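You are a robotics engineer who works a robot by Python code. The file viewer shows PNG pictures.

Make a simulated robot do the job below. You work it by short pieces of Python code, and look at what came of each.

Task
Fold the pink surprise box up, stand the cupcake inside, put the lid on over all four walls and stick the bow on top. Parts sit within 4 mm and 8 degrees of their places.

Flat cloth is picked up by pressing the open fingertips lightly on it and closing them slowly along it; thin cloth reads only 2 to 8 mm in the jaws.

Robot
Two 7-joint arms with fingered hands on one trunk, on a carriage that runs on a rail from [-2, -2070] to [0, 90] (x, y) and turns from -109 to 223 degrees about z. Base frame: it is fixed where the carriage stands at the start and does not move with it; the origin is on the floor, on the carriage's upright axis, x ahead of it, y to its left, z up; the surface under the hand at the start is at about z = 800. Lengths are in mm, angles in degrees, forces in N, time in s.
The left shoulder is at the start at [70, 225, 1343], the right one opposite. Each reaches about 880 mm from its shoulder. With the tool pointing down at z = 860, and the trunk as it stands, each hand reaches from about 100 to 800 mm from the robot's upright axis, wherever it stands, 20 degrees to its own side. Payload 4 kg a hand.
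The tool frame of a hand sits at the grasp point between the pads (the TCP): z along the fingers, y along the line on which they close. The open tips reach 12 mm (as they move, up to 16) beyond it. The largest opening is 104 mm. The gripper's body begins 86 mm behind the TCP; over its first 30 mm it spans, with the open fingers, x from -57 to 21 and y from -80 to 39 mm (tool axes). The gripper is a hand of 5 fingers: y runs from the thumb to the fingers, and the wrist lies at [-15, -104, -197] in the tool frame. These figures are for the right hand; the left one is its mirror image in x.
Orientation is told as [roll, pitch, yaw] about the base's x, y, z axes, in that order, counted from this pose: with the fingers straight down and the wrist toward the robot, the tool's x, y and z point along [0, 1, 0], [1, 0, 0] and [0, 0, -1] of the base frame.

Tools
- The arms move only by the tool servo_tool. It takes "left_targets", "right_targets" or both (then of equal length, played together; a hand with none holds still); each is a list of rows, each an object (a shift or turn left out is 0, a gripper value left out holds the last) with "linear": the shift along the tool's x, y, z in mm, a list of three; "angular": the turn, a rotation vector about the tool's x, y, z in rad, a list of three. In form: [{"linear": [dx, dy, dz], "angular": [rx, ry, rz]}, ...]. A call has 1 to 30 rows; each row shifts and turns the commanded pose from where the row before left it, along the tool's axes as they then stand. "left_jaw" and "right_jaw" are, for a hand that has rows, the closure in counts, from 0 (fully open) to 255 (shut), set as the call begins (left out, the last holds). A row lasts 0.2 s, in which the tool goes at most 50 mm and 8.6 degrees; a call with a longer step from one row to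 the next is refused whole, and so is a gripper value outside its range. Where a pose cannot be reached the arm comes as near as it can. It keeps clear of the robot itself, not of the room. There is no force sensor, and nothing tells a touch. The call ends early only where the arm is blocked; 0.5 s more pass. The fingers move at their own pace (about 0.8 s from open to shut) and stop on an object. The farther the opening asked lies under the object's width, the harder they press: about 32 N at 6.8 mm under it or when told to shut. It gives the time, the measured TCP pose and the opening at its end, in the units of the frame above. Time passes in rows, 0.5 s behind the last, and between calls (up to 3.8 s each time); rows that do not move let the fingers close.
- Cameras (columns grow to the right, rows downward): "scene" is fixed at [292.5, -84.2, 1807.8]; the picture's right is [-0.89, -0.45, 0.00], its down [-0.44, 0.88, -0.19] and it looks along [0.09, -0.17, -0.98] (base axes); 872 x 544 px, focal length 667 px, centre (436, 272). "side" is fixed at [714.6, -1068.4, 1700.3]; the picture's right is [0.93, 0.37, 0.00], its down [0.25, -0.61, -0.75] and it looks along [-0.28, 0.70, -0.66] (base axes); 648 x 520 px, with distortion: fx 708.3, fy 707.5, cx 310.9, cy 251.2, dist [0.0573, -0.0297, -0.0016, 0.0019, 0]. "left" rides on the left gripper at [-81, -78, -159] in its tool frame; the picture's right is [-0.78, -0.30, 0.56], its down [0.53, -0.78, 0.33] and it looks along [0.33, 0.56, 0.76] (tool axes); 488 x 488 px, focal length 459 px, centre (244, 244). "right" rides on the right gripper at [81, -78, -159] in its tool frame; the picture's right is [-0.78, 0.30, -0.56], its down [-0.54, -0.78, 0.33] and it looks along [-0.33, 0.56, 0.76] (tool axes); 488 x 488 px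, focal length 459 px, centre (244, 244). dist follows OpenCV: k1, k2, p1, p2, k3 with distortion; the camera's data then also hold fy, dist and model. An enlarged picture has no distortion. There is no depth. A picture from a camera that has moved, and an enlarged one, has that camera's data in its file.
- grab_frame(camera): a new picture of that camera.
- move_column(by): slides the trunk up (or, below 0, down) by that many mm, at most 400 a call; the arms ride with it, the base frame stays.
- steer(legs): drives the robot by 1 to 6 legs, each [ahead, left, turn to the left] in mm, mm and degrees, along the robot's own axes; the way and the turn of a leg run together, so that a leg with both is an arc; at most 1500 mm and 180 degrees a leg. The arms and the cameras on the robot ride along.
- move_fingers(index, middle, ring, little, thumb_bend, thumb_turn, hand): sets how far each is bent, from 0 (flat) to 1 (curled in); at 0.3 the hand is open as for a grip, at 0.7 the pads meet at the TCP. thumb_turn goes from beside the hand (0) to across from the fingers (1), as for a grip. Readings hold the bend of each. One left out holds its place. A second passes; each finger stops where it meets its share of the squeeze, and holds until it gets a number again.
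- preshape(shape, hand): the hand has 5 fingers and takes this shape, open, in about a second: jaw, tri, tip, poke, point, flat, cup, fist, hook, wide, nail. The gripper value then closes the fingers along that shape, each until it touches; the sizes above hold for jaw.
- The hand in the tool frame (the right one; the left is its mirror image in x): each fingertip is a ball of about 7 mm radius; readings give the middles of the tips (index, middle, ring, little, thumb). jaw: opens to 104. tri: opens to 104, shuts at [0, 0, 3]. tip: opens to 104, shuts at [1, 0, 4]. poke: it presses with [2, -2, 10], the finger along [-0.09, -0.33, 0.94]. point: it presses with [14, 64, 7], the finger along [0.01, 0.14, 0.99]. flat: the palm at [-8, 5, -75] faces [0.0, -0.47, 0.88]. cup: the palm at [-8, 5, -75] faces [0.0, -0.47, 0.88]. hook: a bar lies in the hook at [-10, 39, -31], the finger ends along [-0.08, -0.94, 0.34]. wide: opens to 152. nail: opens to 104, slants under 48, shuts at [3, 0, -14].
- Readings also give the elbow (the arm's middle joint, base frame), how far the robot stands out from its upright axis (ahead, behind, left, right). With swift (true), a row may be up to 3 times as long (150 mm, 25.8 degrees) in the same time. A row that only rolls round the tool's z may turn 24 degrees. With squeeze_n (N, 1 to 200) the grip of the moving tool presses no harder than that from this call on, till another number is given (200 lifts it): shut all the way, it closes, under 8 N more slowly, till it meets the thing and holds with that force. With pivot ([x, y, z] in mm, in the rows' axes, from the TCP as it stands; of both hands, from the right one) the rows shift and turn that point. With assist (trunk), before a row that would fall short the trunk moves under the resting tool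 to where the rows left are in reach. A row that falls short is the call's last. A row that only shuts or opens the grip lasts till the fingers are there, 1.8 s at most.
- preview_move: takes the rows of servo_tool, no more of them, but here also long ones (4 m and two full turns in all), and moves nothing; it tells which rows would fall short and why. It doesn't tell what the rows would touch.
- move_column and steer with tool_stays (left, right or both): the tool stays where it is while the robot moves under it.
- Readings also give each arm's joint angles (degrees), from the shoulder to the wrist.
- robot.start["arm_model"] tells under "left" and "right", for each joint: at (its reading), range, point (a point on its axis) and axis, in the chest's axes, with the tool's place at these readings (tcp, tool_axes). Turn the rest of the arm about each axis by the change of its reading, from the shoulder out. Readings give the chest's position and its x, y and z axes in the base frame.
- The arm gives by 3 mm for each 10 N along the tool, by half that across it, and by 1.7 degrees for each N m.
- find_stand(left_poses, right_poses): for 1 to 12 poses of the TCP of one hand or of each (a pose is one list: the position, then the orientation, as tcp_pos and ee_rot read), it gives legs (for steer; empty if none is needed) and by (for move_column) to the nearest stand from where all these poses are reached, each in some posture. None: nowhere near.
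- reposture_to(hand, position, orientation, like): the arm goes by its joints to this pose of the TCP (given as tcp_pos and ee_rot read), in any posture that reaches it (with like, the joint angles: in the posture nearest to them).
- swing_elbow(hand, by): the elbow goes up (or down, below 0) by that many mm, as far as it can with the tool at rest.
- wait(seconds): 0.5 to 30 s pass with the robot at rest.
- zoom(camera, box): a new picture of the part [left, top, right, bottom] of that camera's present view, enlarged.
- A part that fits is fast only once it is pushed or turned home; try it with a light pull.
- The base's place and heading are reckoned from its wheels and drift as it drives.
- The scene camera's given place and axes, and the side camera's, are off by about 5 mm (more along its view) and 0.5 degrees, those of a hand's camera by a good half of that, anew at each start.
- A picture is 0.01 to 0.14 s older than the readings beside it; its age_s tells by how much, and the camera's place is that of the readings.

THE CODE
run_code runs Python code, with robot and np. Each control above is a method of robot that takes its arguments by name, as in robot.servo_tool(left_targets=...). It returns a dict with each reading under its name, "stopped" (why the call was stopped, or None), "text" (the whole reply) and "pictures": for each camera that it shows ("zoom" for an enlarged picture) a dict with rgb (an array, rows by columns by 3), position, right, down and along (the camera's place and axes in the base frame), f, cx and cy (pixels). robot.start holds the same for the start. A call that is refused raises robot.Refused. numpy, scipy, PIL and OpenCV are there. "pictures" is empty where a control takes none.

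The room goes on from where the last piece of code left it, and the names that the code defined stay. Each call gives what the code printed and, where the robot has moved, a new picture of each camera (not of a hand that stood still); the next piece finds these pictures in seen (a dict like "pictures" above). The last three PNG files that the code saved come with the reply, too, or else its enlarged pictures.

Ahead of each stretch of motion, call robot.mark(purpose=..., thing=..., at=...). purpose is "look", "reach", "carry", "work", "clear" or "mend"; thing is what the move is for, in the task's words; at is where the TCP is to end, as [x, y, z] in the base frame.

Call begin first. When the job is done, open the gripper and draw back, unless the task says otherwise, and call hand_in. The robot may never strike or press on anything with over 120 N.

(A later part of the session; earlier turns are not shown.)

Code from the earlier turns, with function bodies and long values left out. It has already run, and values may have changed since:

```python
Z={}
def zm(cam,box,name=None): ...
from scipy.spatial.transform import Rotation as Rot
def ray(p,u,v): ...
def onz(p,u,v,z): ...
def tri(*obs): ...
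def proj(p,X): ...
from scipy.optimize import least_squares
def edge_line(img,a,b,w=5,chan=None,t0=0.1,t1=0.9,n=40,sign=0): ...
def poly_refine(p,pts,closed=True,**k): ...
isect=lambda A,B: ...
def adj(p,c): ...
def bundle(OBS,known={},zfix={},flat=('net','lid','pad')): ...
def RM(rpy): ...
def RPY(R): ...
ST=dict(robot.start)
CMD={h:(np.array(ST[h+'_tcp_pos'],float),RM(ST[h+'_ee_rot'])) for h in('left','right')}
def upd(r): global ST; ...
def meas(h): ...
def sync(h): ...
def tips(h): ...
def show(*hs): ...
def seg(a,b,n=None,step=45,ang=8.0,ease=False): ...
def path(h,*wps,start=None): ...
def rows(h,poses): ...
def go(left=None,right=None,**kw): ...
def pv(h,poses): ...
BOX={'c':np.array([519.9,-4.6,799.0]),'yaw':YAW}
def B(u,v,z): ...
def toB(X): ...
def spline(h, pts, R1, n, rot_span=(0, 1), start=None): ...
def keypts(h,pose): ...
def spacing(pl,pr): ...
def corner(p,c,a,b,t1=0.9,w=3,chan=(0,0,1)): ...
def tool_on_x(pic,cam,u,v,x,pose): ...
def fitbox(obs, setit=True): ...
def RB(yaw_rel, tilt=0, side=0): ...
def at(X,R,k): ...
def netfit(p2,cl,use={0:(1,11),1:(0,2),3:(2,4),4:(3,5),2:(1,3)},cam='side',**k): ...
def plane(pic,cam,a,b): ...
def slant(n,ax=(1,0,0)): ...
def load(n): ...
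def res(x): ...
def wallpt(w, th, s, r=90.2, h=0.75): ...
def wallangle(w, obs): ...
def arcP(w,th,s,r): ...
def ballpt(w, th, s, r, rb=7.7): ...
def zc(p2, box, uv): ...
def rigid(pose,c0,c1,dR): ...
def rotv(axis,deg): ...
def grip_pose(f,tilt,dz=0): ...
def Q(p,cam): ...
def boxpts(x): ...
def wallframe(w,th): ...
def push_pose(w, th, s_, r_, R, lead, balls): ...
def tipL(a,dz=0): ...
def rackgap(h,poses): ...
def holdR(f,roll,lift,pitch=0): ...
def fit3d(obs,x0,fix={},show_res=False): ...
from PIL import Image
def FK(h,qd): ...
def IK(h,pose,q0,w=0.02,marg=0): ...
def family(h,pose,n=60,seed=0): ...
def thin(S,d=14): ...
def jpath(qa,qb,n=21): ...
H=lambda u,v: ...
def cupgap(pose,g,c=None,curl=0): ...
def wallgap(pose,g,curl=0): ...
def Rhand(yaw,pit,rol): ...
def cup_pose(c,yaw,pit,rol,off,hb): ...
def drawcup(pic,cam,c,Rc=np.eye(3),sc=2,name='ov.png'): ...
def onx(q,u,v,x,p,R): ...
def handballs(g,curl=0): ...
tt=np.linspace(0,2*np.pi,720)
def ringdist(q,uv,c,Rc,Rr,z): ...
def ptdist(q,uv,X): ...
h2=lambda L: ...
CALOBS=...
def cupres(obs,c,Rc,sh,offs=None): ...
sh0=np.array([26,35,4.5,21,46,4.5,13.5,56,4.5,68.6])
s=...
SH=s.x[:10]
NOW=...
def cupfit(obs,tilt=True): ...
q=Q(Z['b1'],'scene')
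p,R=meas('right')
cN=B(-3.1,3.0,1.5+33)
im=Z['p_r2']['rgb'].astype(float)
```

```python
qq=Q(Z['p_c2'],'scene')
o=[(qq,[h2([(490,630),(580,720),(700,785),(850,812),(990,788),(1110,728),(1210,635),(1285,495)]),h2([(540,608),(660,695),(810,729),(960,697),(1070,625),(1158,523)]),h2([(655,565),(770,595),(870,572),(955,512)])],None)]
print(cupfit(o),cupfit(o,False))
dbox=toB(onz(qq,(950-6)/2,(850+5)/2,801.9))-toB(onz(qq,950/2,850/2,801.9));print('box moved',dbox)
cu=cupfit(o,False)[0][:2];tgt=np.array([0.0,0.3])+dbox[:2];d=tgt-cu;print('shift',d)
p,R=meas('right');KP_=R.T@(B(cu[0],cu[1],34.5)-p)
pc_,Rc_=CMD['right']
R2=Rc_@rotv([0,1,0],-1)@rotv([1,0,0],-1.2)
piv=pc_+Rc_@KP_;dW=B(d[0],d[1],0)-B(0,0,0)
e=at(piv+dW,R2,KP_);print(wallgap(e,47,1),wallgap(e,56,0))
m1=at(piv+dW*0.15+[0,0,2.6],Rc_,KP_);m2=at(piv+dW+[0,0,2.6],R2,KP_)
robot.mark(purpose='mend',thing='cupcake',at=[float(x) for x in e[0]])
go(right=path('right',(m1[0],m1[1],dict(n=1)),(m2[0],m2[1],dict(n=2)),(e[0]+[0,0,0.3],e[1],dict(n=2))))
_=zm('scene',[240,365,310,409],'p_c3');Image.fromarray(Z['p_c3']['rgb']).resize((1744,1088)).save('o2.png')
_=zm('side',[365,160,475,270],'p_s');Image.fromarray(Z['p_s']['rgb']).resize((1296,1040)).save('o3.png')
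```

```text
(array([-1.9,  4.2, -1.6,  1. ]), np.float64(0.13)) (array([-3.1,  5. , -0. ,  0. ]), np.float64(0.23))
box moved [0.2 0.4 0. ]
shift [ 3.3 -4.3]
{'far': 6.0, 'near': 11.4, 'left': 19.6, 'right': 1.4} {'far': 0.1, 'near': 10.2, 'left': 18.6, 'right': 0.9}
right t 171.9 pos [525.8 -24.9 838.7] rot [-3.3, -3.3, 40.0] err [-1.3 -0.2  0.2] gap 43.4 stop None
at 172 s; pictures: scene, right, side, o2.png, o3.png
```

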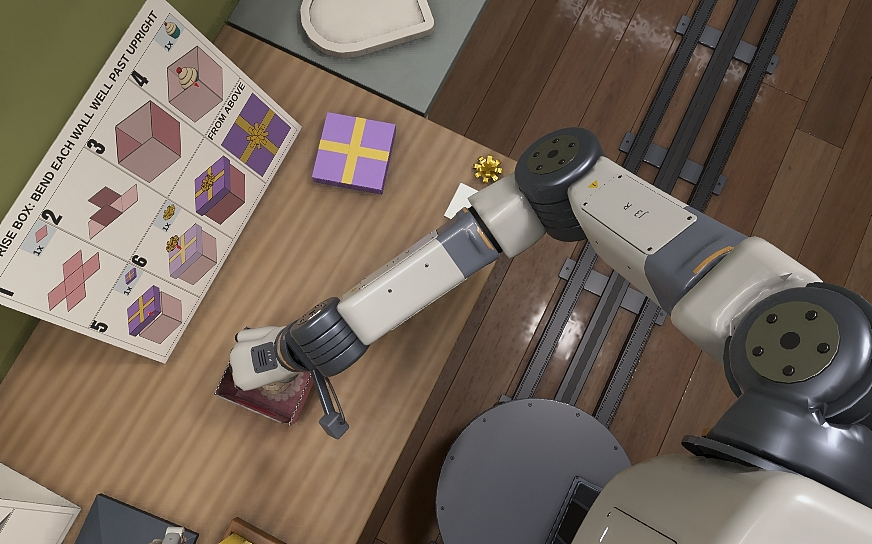

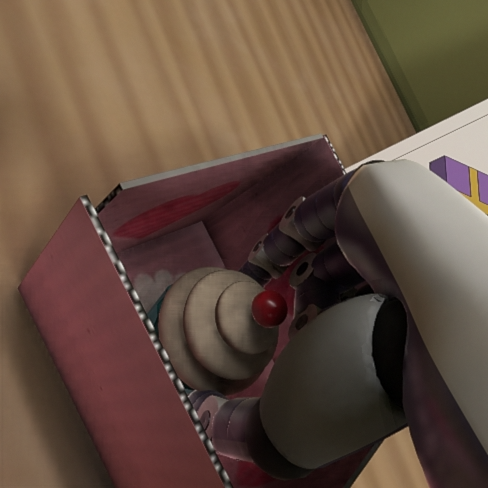

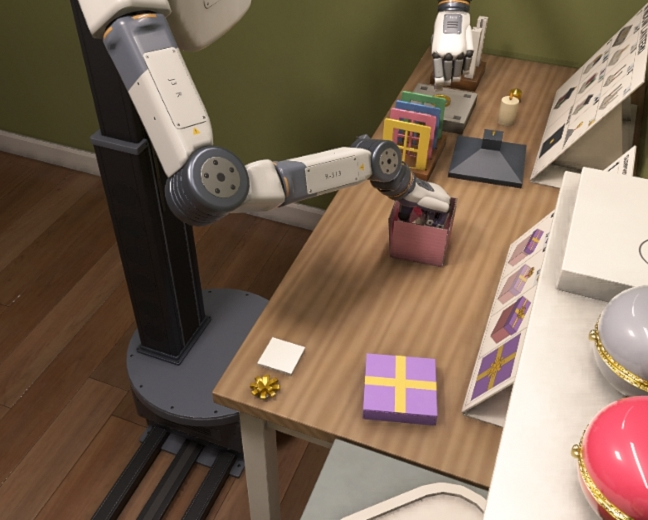

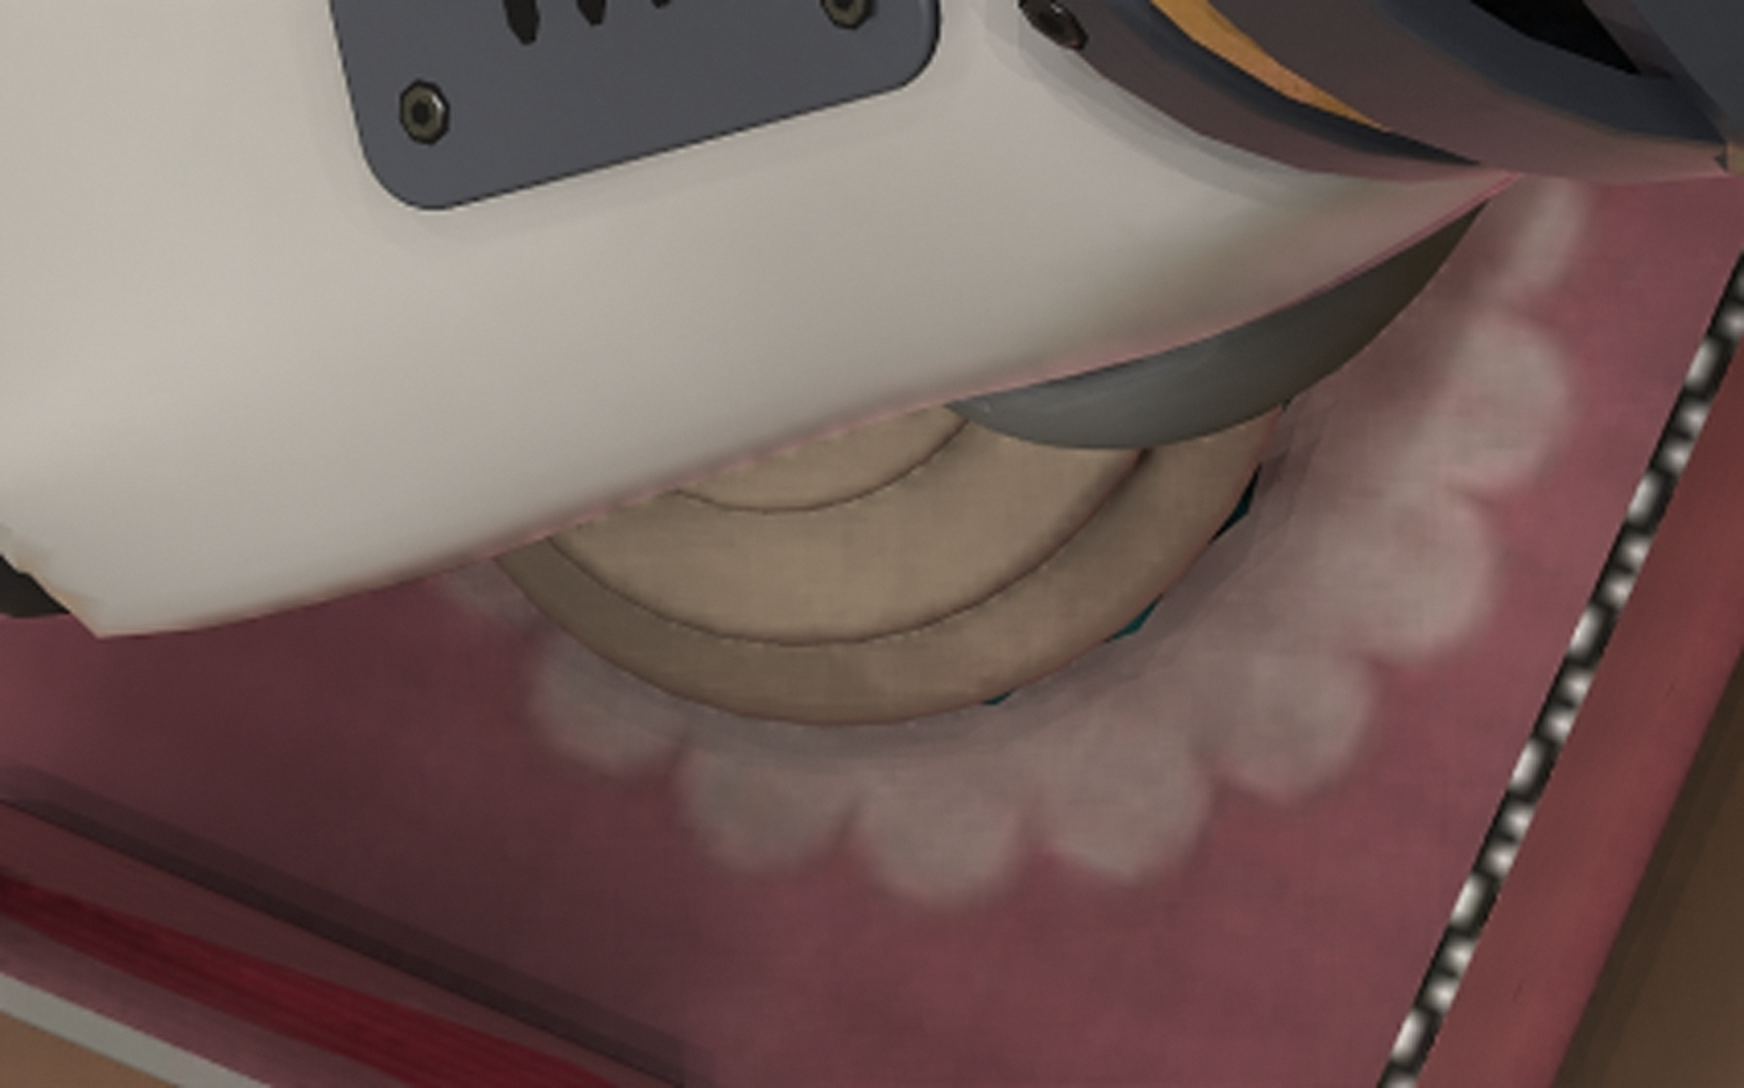

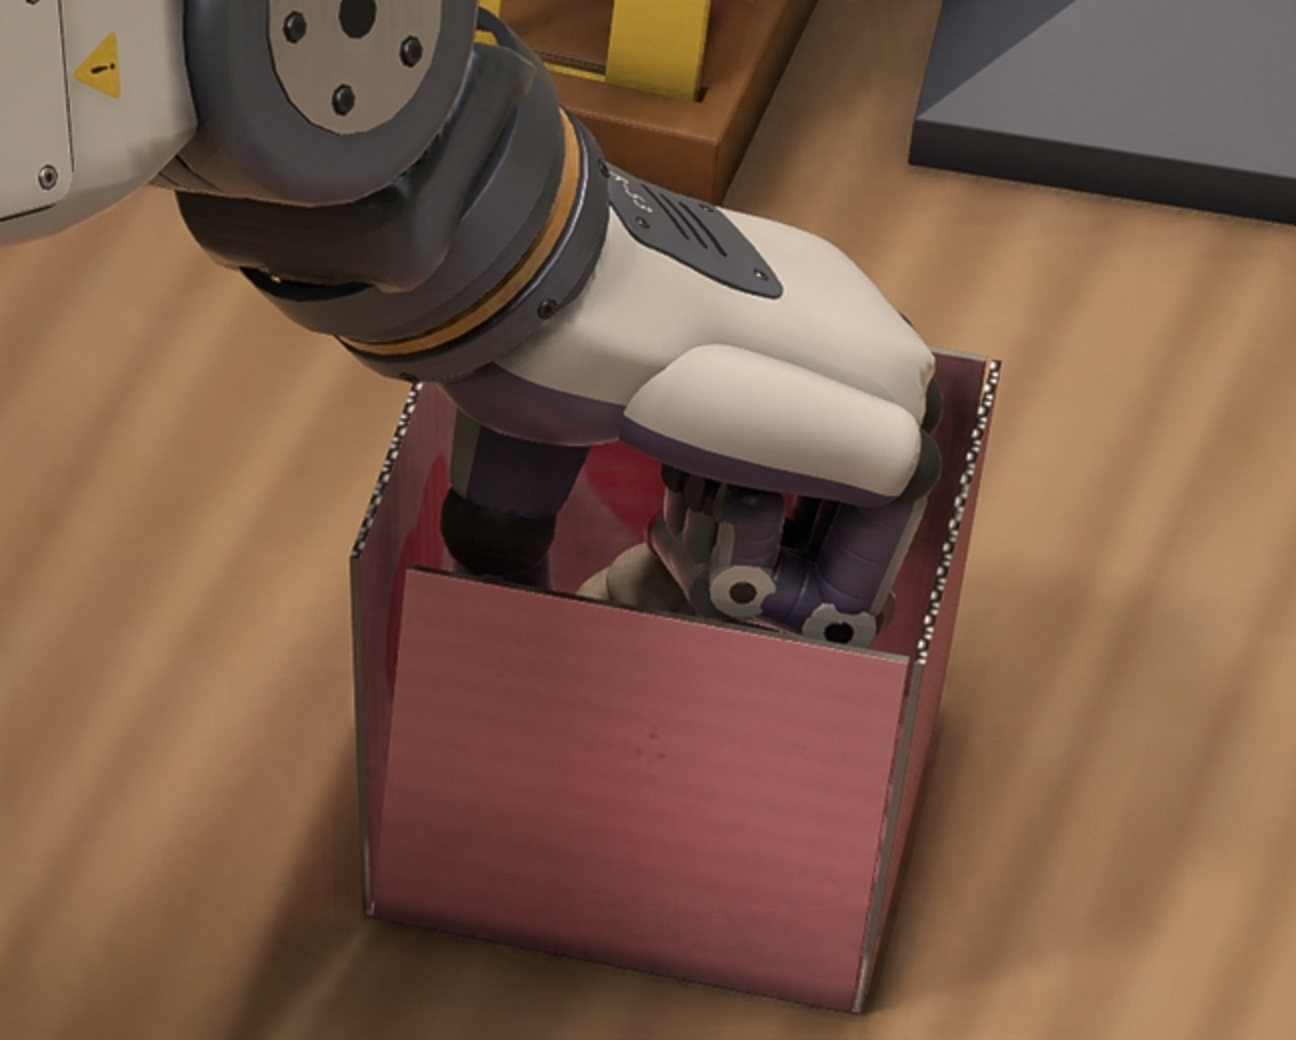

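```python
robot.mark(purpose='clear',thing='cupcake',at=[float(x) for x in CMD['right'][0]])
go(right=[CMD['right']],right_jaw=113)
_=zm('scene',[240,365,310,409],'p_c4');Image.fromarray(Z['p_c4']['rgb']).resize((1744,1088)).save('o2.png')
_=zm('side',[365,160,475,270],'p_s');Image.fromarray(Z['p_s']['rgb']).resize((1296,1040)).save('o3.png')
_=zm('right',[135,255,305,425],'p_r4');im=Z['p_r4']['rgb'].astype(float);Image.fromarray(np.clip(255*(im/160)**0.8,0,255).astype('uint8')).resize((976,976)).save('o1.png')
```

```text
right t 173.3 pos [525.8 -24.6 838.9] rot [-3.3, -3.3, 40.0] err [-1.3  0.1  0.4] gap 58.8 stop None
at 173 s; pictures: scene, right, side, o2.png, o3.png, o1.png
```

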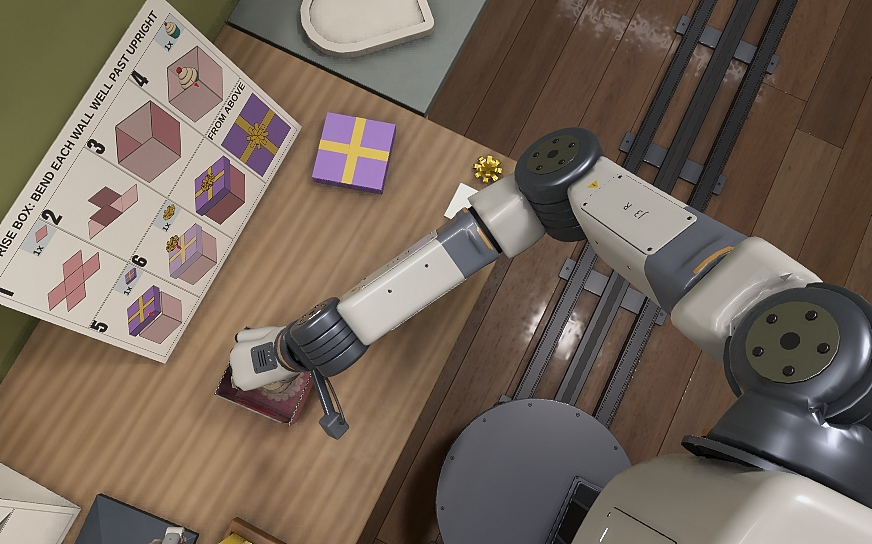

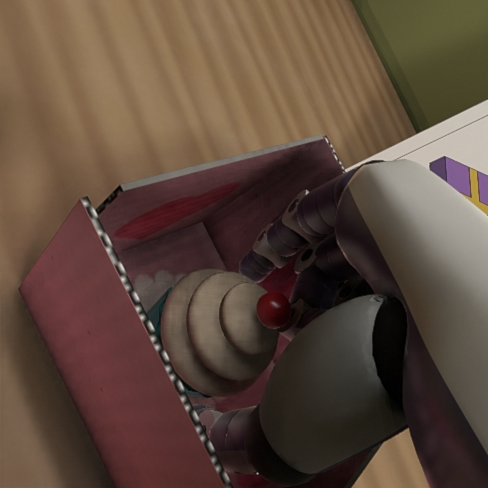

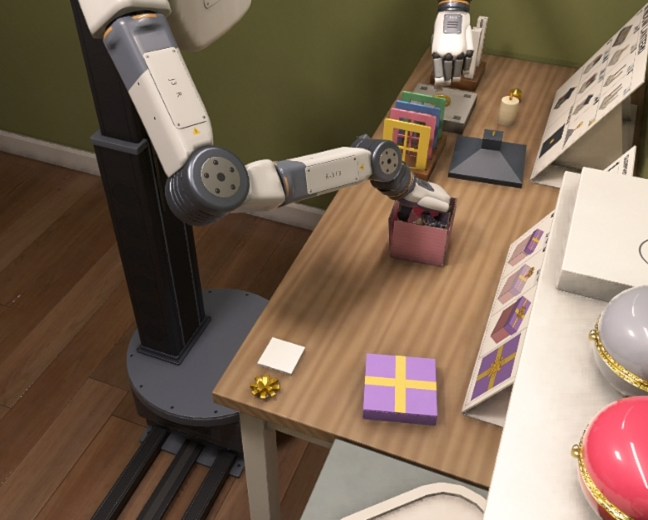

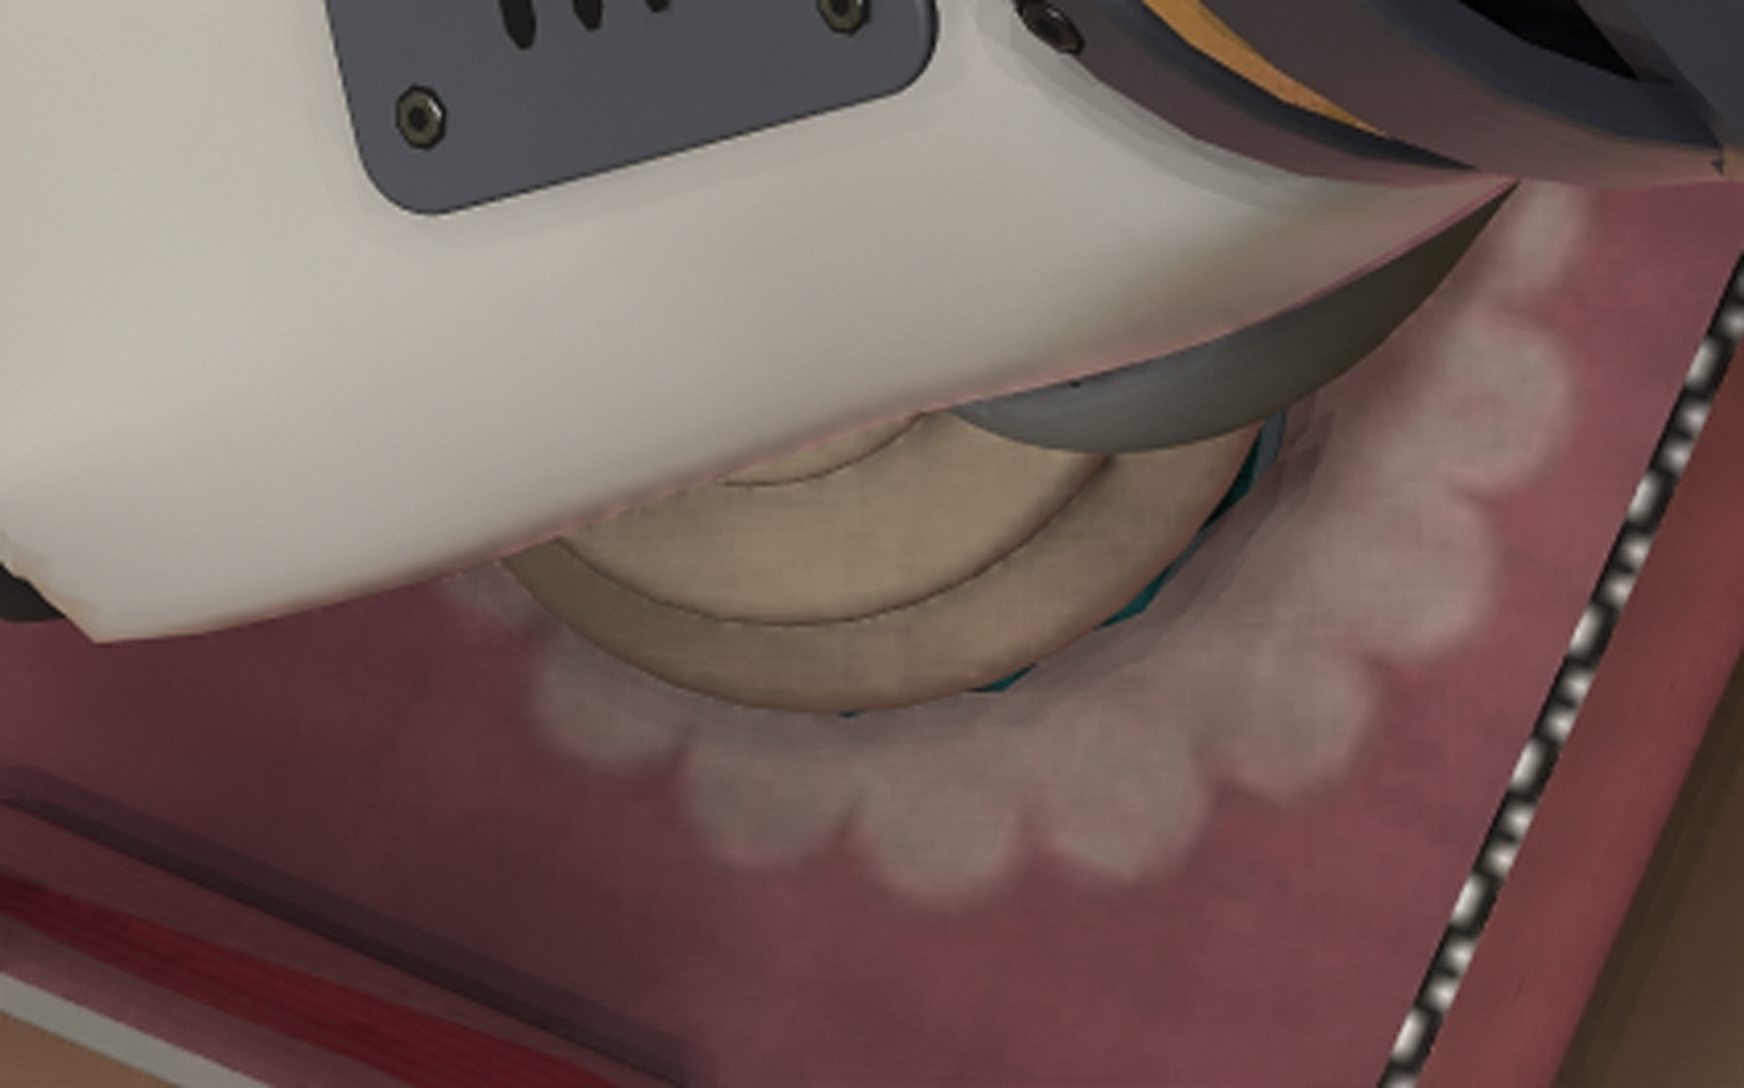

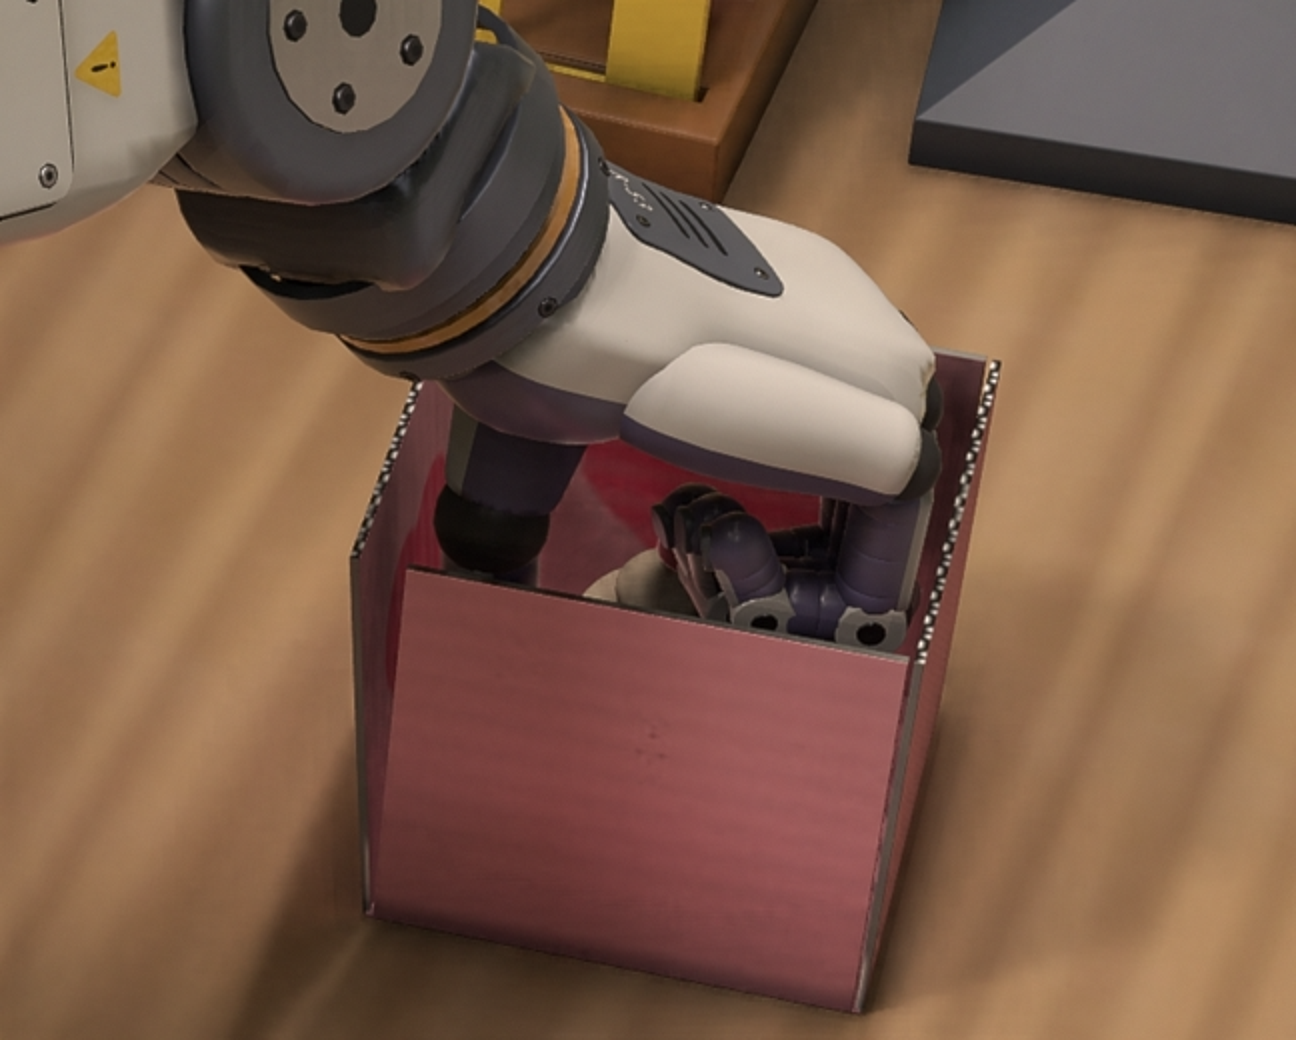

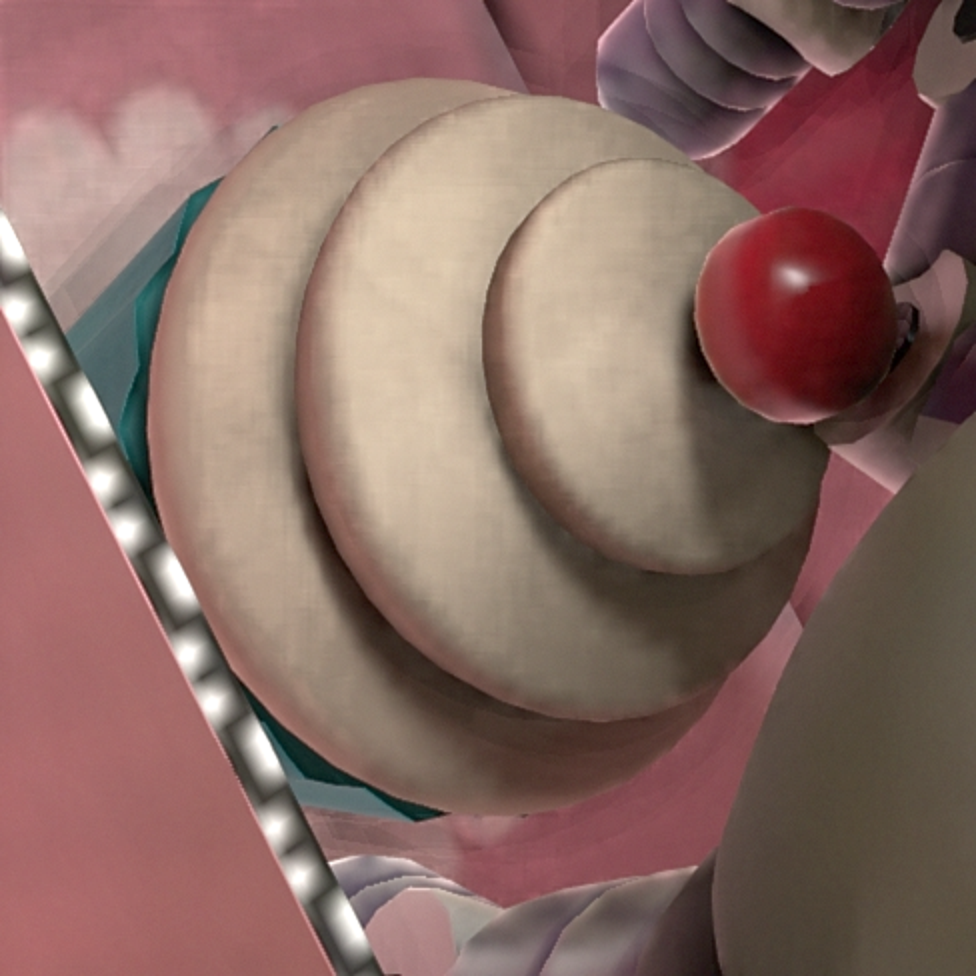

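```python
o=[(Q(Z['p_c4'],'scene'),[h2([(500,560),(600,645),(720,698),(840,713),(970,690),(1100,627),(1200,535),(1255,435)]),h2([(557,540),(660,602),(790,626),(920,602),(1030,543),(1110,460)]),h2([(722,484),(790,484),(860,460),(922,416)])],None)]
print(cupfit(o),cupfit(o,False))
_=zm('scene',[280,105,430,199],'L_c');Image.fromarray(Z['L_c']['rgb']).resize((1744,1088)).save('o1.png')
_=zm('side',[350,345,455,429],'L_s');Image.fromarray(Z['L_s']['rgb']).resize((1296,1040)).save('o2.png')
_=zm('scene',[455,148,519,188],'W_c');_=zm('side',[240,367,290,407],'W_s')
Image.fromarray(np.hstack([Z['W_c']['rgb'][12:532],Z['W_s']['rgb']])).save('o3.png')
```

```text
(array([ 0.1, -0.1,  0.1,  0.2]), np.float64(0.09)) (array([ 0.2,  0.1, -0. ,  0. ]), np.float64(0.09))
at 173 s; pictures: o1.png, o2.png, o3.png
```

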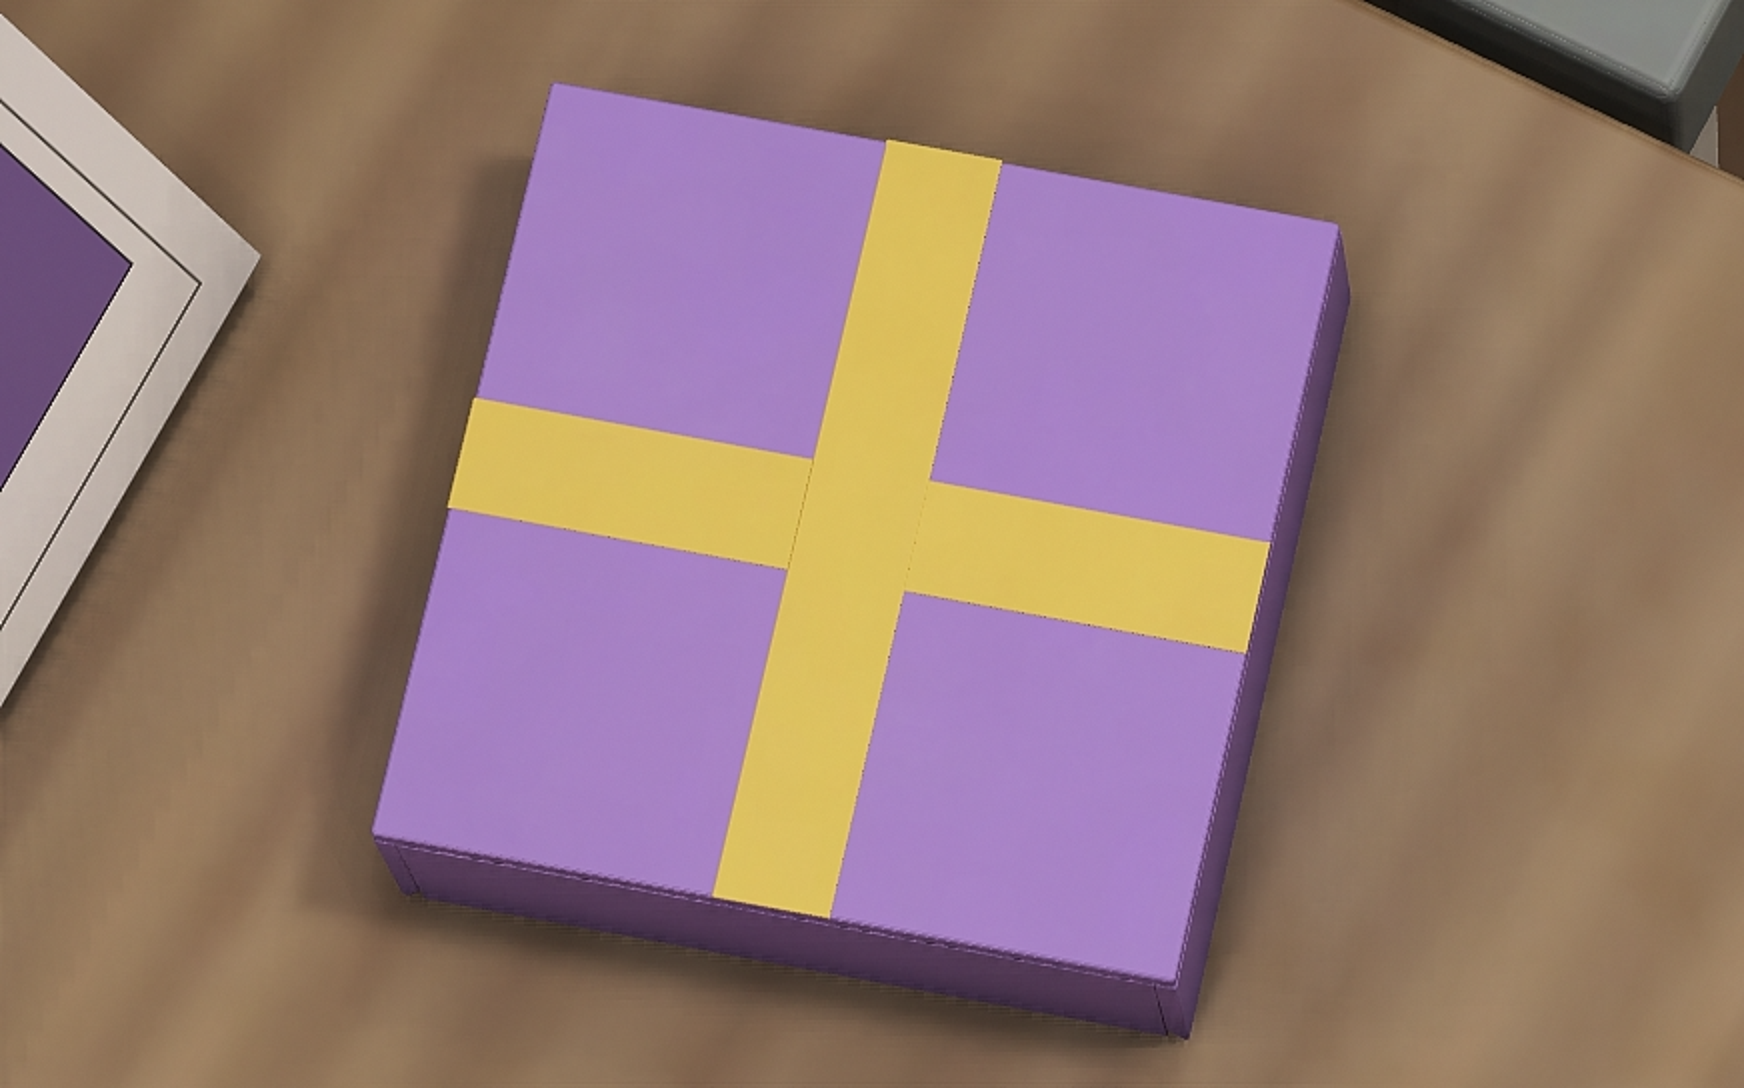

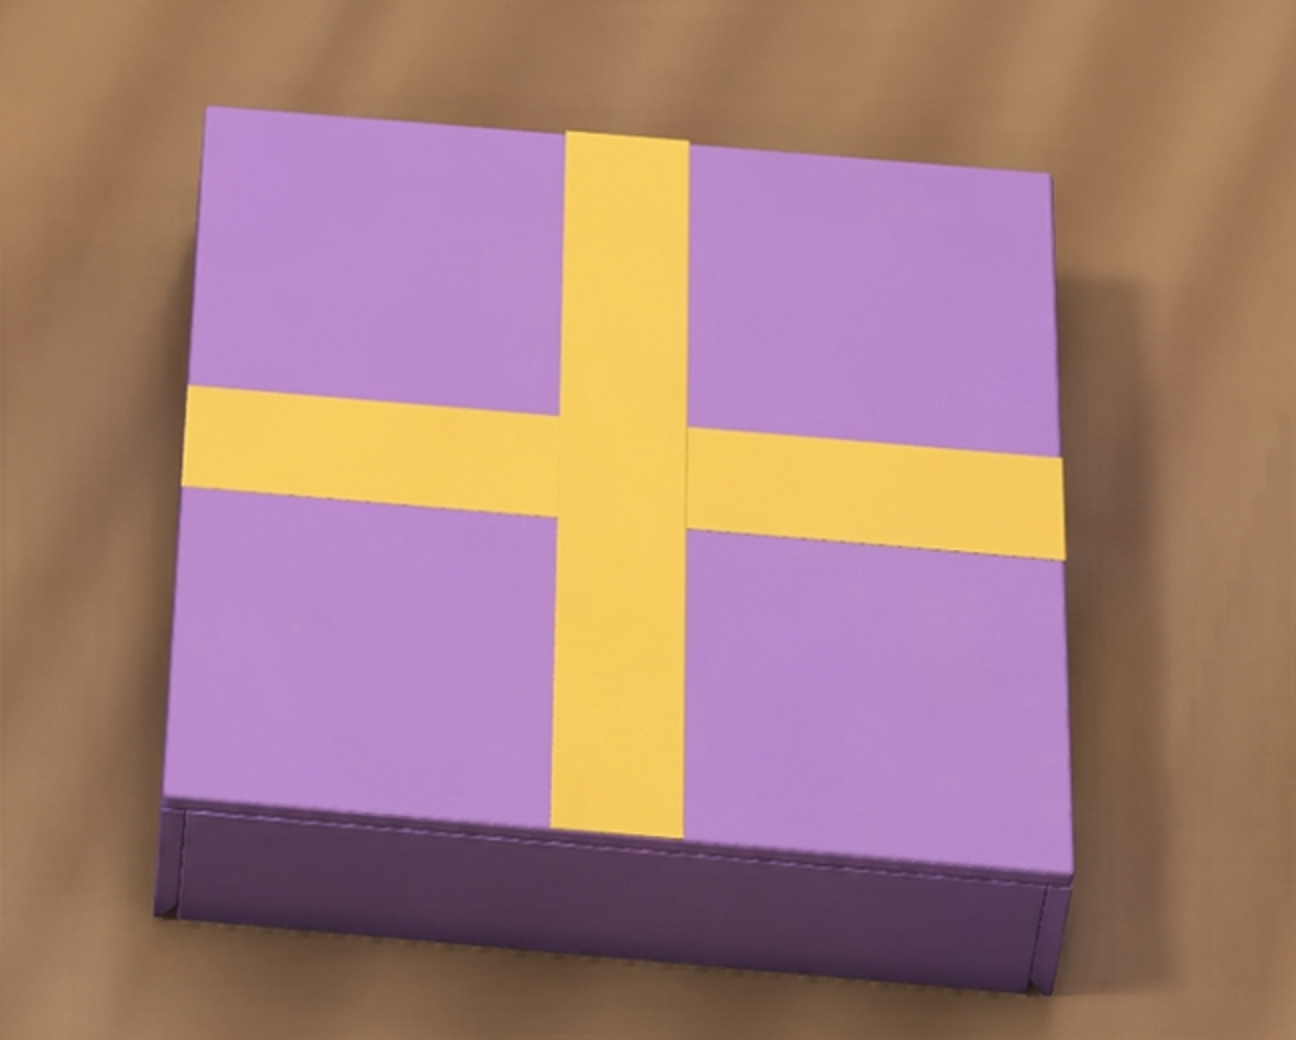

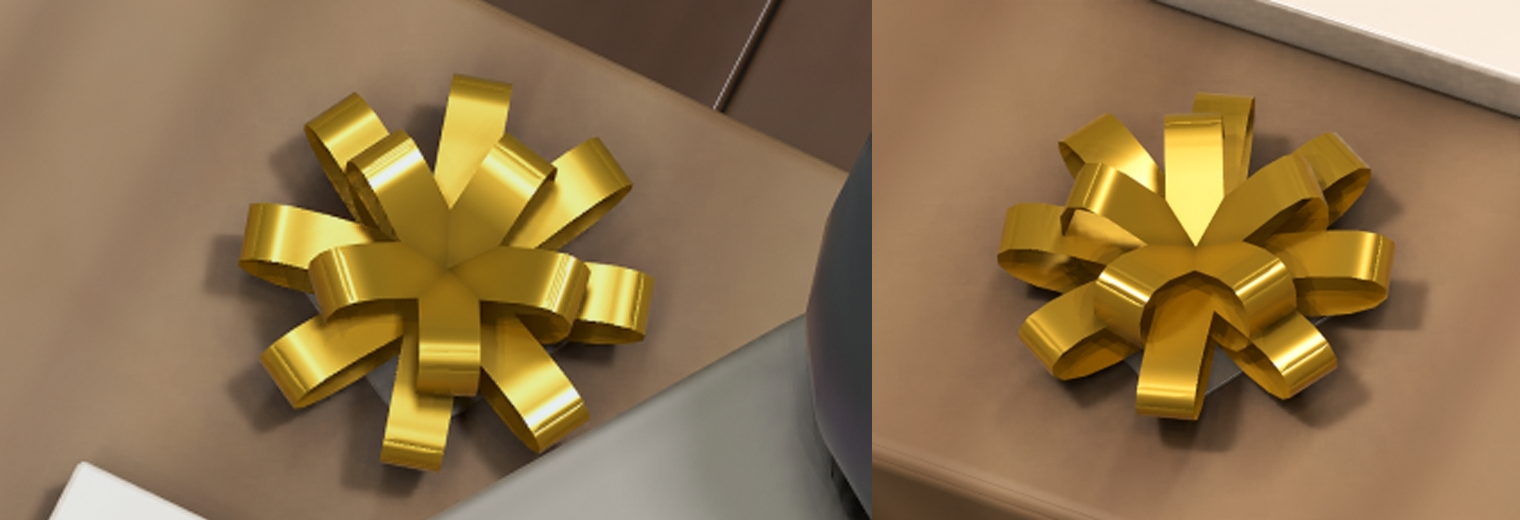

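```python
_=zm('side',[358,404,383,424],'L_s1');_=zm('side',[420,410,445,430],'L_s2')
g=lambda a:np.clip(255*(a.astype(float)/200)**0.6,0,255).astype('uint8')
Image.fromarray(np.hstack([g(Z['L_s1']['rgb']),g(Z['L_s2']['rgb'])])).save('o1.png')
qc=Q(Z['L_c'],'scene');qs=Q(Z['L_s'],'side')
LC=[]
for a,b in [((553,82),(1074,874)),((1339,224),(163,797)),((1176,982),(206,106)),((372,832),(1052,174))]:
    X,e=tri((qc,a[0]/2,a[1]/2),(qs,b[0]/2,b[1]/2));LC.append(X);print(X.round(1),e)
LC=np.array(LC);print(LC.mean(0),[np.linalg.norm(LC[i]-LC[i-1]).round(1) for i in range(4)])
d=LC[0]-LC[1]+LC[3]-LC[2];d2=LC[3]-LC[0]+LC[2]-LC[1];print(np.degrees(np.arctan2(d[1],d[0])),np.degrees(np.arctan2(d2[1],d2[0]))-90)
print(tri((qc,1350/2,296/2),(qs,154/2,916/2)))
```

```text
[ 649.9 -415.9  825.2] [0.0, 0.0]
[ 544.5 -445.5  824.9] [0.1, 0.1]
[ 514.9 -340.   825.1] [0.1, 0.1]
[ 620.5 -310.6  825.3] [0.1, 0.1]
[ 582.5 -378.   825.1] [np.float64(109.4), np.float64(109.4), np.float64(109.6), np.float64(109.6)]
15.601484802863693 15.658825051196175
(array([ 544.5, -445.5,  800.8]), [0.0, 0.0])
at 173 s; pictures: o1.png
```

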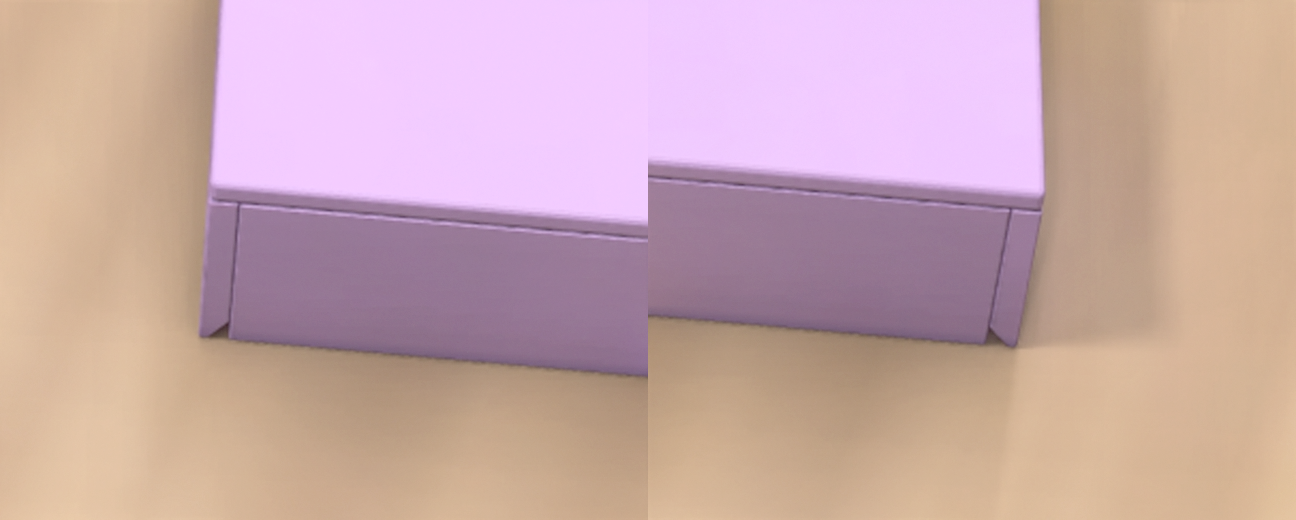

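```python
LID=np.array([582.5,-378.0,800.6]);LYAW=15.6
RLd=RM([0,0,LYAW]);KL=np.array([-5,-0.5,0])
hovL=at(LID+[0,0,72],RLd,KL)
p0,R0_=CMD['right']
a1=[(p0+[0,0,z],R0_) for z in (4,14,32)]
a2=spline('right',[p0+[0,0,125],p0+[10,-70,150],hovL[0]+[0,20,85],hovL[0]],RLd,13,rot_span=(0.15,0.85),start=a1[-1])
pr=a1+a2[1:]
for q in pr: print(q[0].round(0),np.round(RPY(q[1]),0),min(wallgap(q,58).values()))
r=robot.preview_move(right_targets=rows('right',pr+path('right',(hovL[0]-[0,0,58],RLd),start=hovL)));print(r['text'][:300])
q=np.array(ST['right_joint angles'])
for ps_ in pr[::3]+[(hovL[0]-[0,0,58],RLd)]:
    q,e=IK('right',ps_,q);print(q.round(0),round(e,1))
```

```text
[527. -25. 842.] [-4. -3. 40.] 0.2
[527. -25. 852.] [-4. -3. 40.] 0.3
[527. -25. 870.] [-4. -3. 40.] 4.6
[529. -34. 915.] [-4. -3. 40.] 15.0
[533. -61. 942.] [-3. -3. 38.] 38.8
[538. -97. 955.] [-3. -3. 35.] 54.7
[ 545. -134.  959.] [-2. -2. 32.] 74.5
[ 551. -172.  959.] [-2. -2. 29.] 102.6
[ 557. -210.  956.] [-1. -2. 26.] 134.8
[ 563. -248.  949.] [-1. -1. 23.] 169.0
[ 569. -284.  938.] [-0. -1. 20.] 204.0
[ 574. -320.  924.] [-0. -0. 17.] 238.7
[ 579. -352.  904.] [ 0.  0. 16.] 269.3
[ 581. -368.  884.] [ 0.  0. 16.] 283.1
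[ 582. -373.  873.] [ 0.  0. 16.] 286.4
every row is in reach
right fingertips at the last pose, as now bent (base frame): [[616.0, -363.0, 811.0], [580.0, -382.0, 863.0], [582.0, -399.0, 872.0], [583.0, -411.0, 877.0], [546.0, -383.0, 812.0]]
[ 40.  27. -75.  89.  23. -44.  31.] 0.0
[ 45.  32. -73. 100.  29. -52.  30.] 0.0
[ 47.  45. -68. 106.  38. -53.  30.] 0.0
[ 45.  56. -66. 101.  47. -46.  27.] 0.0
[ 43.  59. -66.  86.  58. -35.  17.] 0.0
[ 39.  52. -69.  69.  65. -24.   4.] 0.0
at 173 s; pictures: scene, side
```

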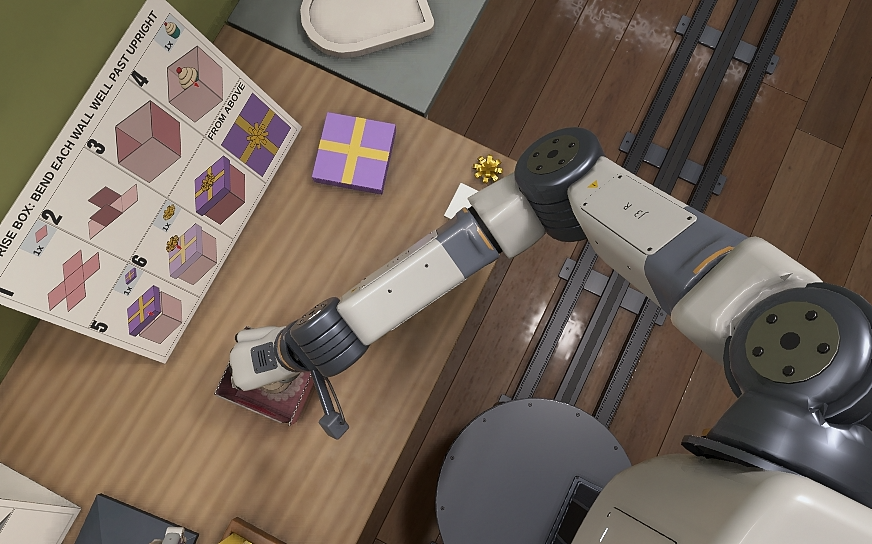

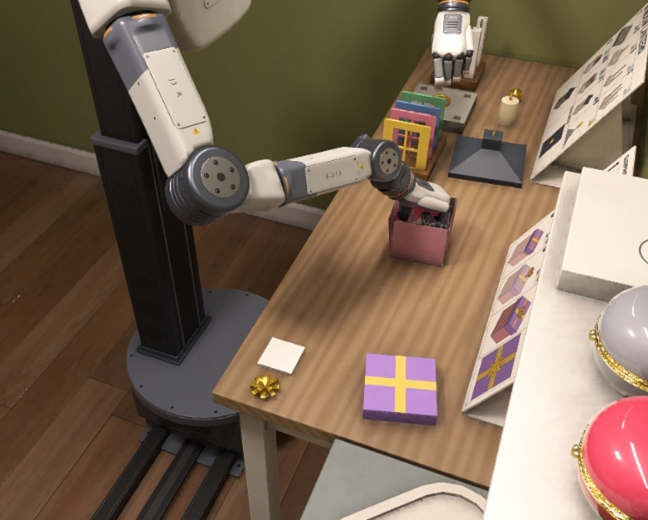

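```python
a1=[(p0+[-0.3*k,0.3*k,z],R0_) for k,z in ((1,4),(2,13),(3,29),(3,52))]
a2=spline('right',[p0+[0,0,125],p0+[10,-70,140],hovL[0]+[0,20,85],hovL[0]],RLd,12,rot_span=(0.12,0.85),start=a1[-1])
pr=a1+a2[1:]
print([round(float(np.linalg.norm(b[0]-a[0]))) for a,b in zip(pr,pr[1:])],[min(wallgap(q,58).values()) for q in pr[:8]])
robot.mark(purpose='reach',thing='lid',at=[float(x) for x in hovL[0]])
go(right=pr)
upd(robot.preshape(shape='wide',hand='right'));show('right');print(ST['right_fingertips'],ST['right_bend'],ST['right_joint angles'])
_=zm('scene',[190,318,360,432],'q_c');drawcup(Z['q_c'],'scene',B(0,0,1.5),name='o2.png')
```

```text
[9, 16, 23, 47, 40, 41, 41, 41, 41, 41, 41, 41, 27, 14] [0.5, 0.8, 5.4, 8.0, 29.7, 51.3, 63.3, 89.6]
right t 176.7 pos [ 581.5 -373.3  873.1] rot [0.2, 0.0, 15.9] err [-0.1 -0.3  0.5] gap 59.0 stop None
right t 177.6 pos [ 581.3 -373.   873.2] rot [0.2, 0.0, 15.9] err [-0.3  0.   0.6] gap 149.7 stop None
[[5.3, 82.5, -13.6], [-11.2, 78.0, -10.0], [-29.2, 73.9, -11.3], [-45.6, 72.2, -31.1], [-0.8, -81.8, -12.2]] [0.15, 0.19, 0.21, 0.1, 0.0, 1.0] [41.8, 57.9, -67.1, 79.6, 63.3, -30.3, 9.0]
at 178 s; pictures: scene, right, side, o2.png
```

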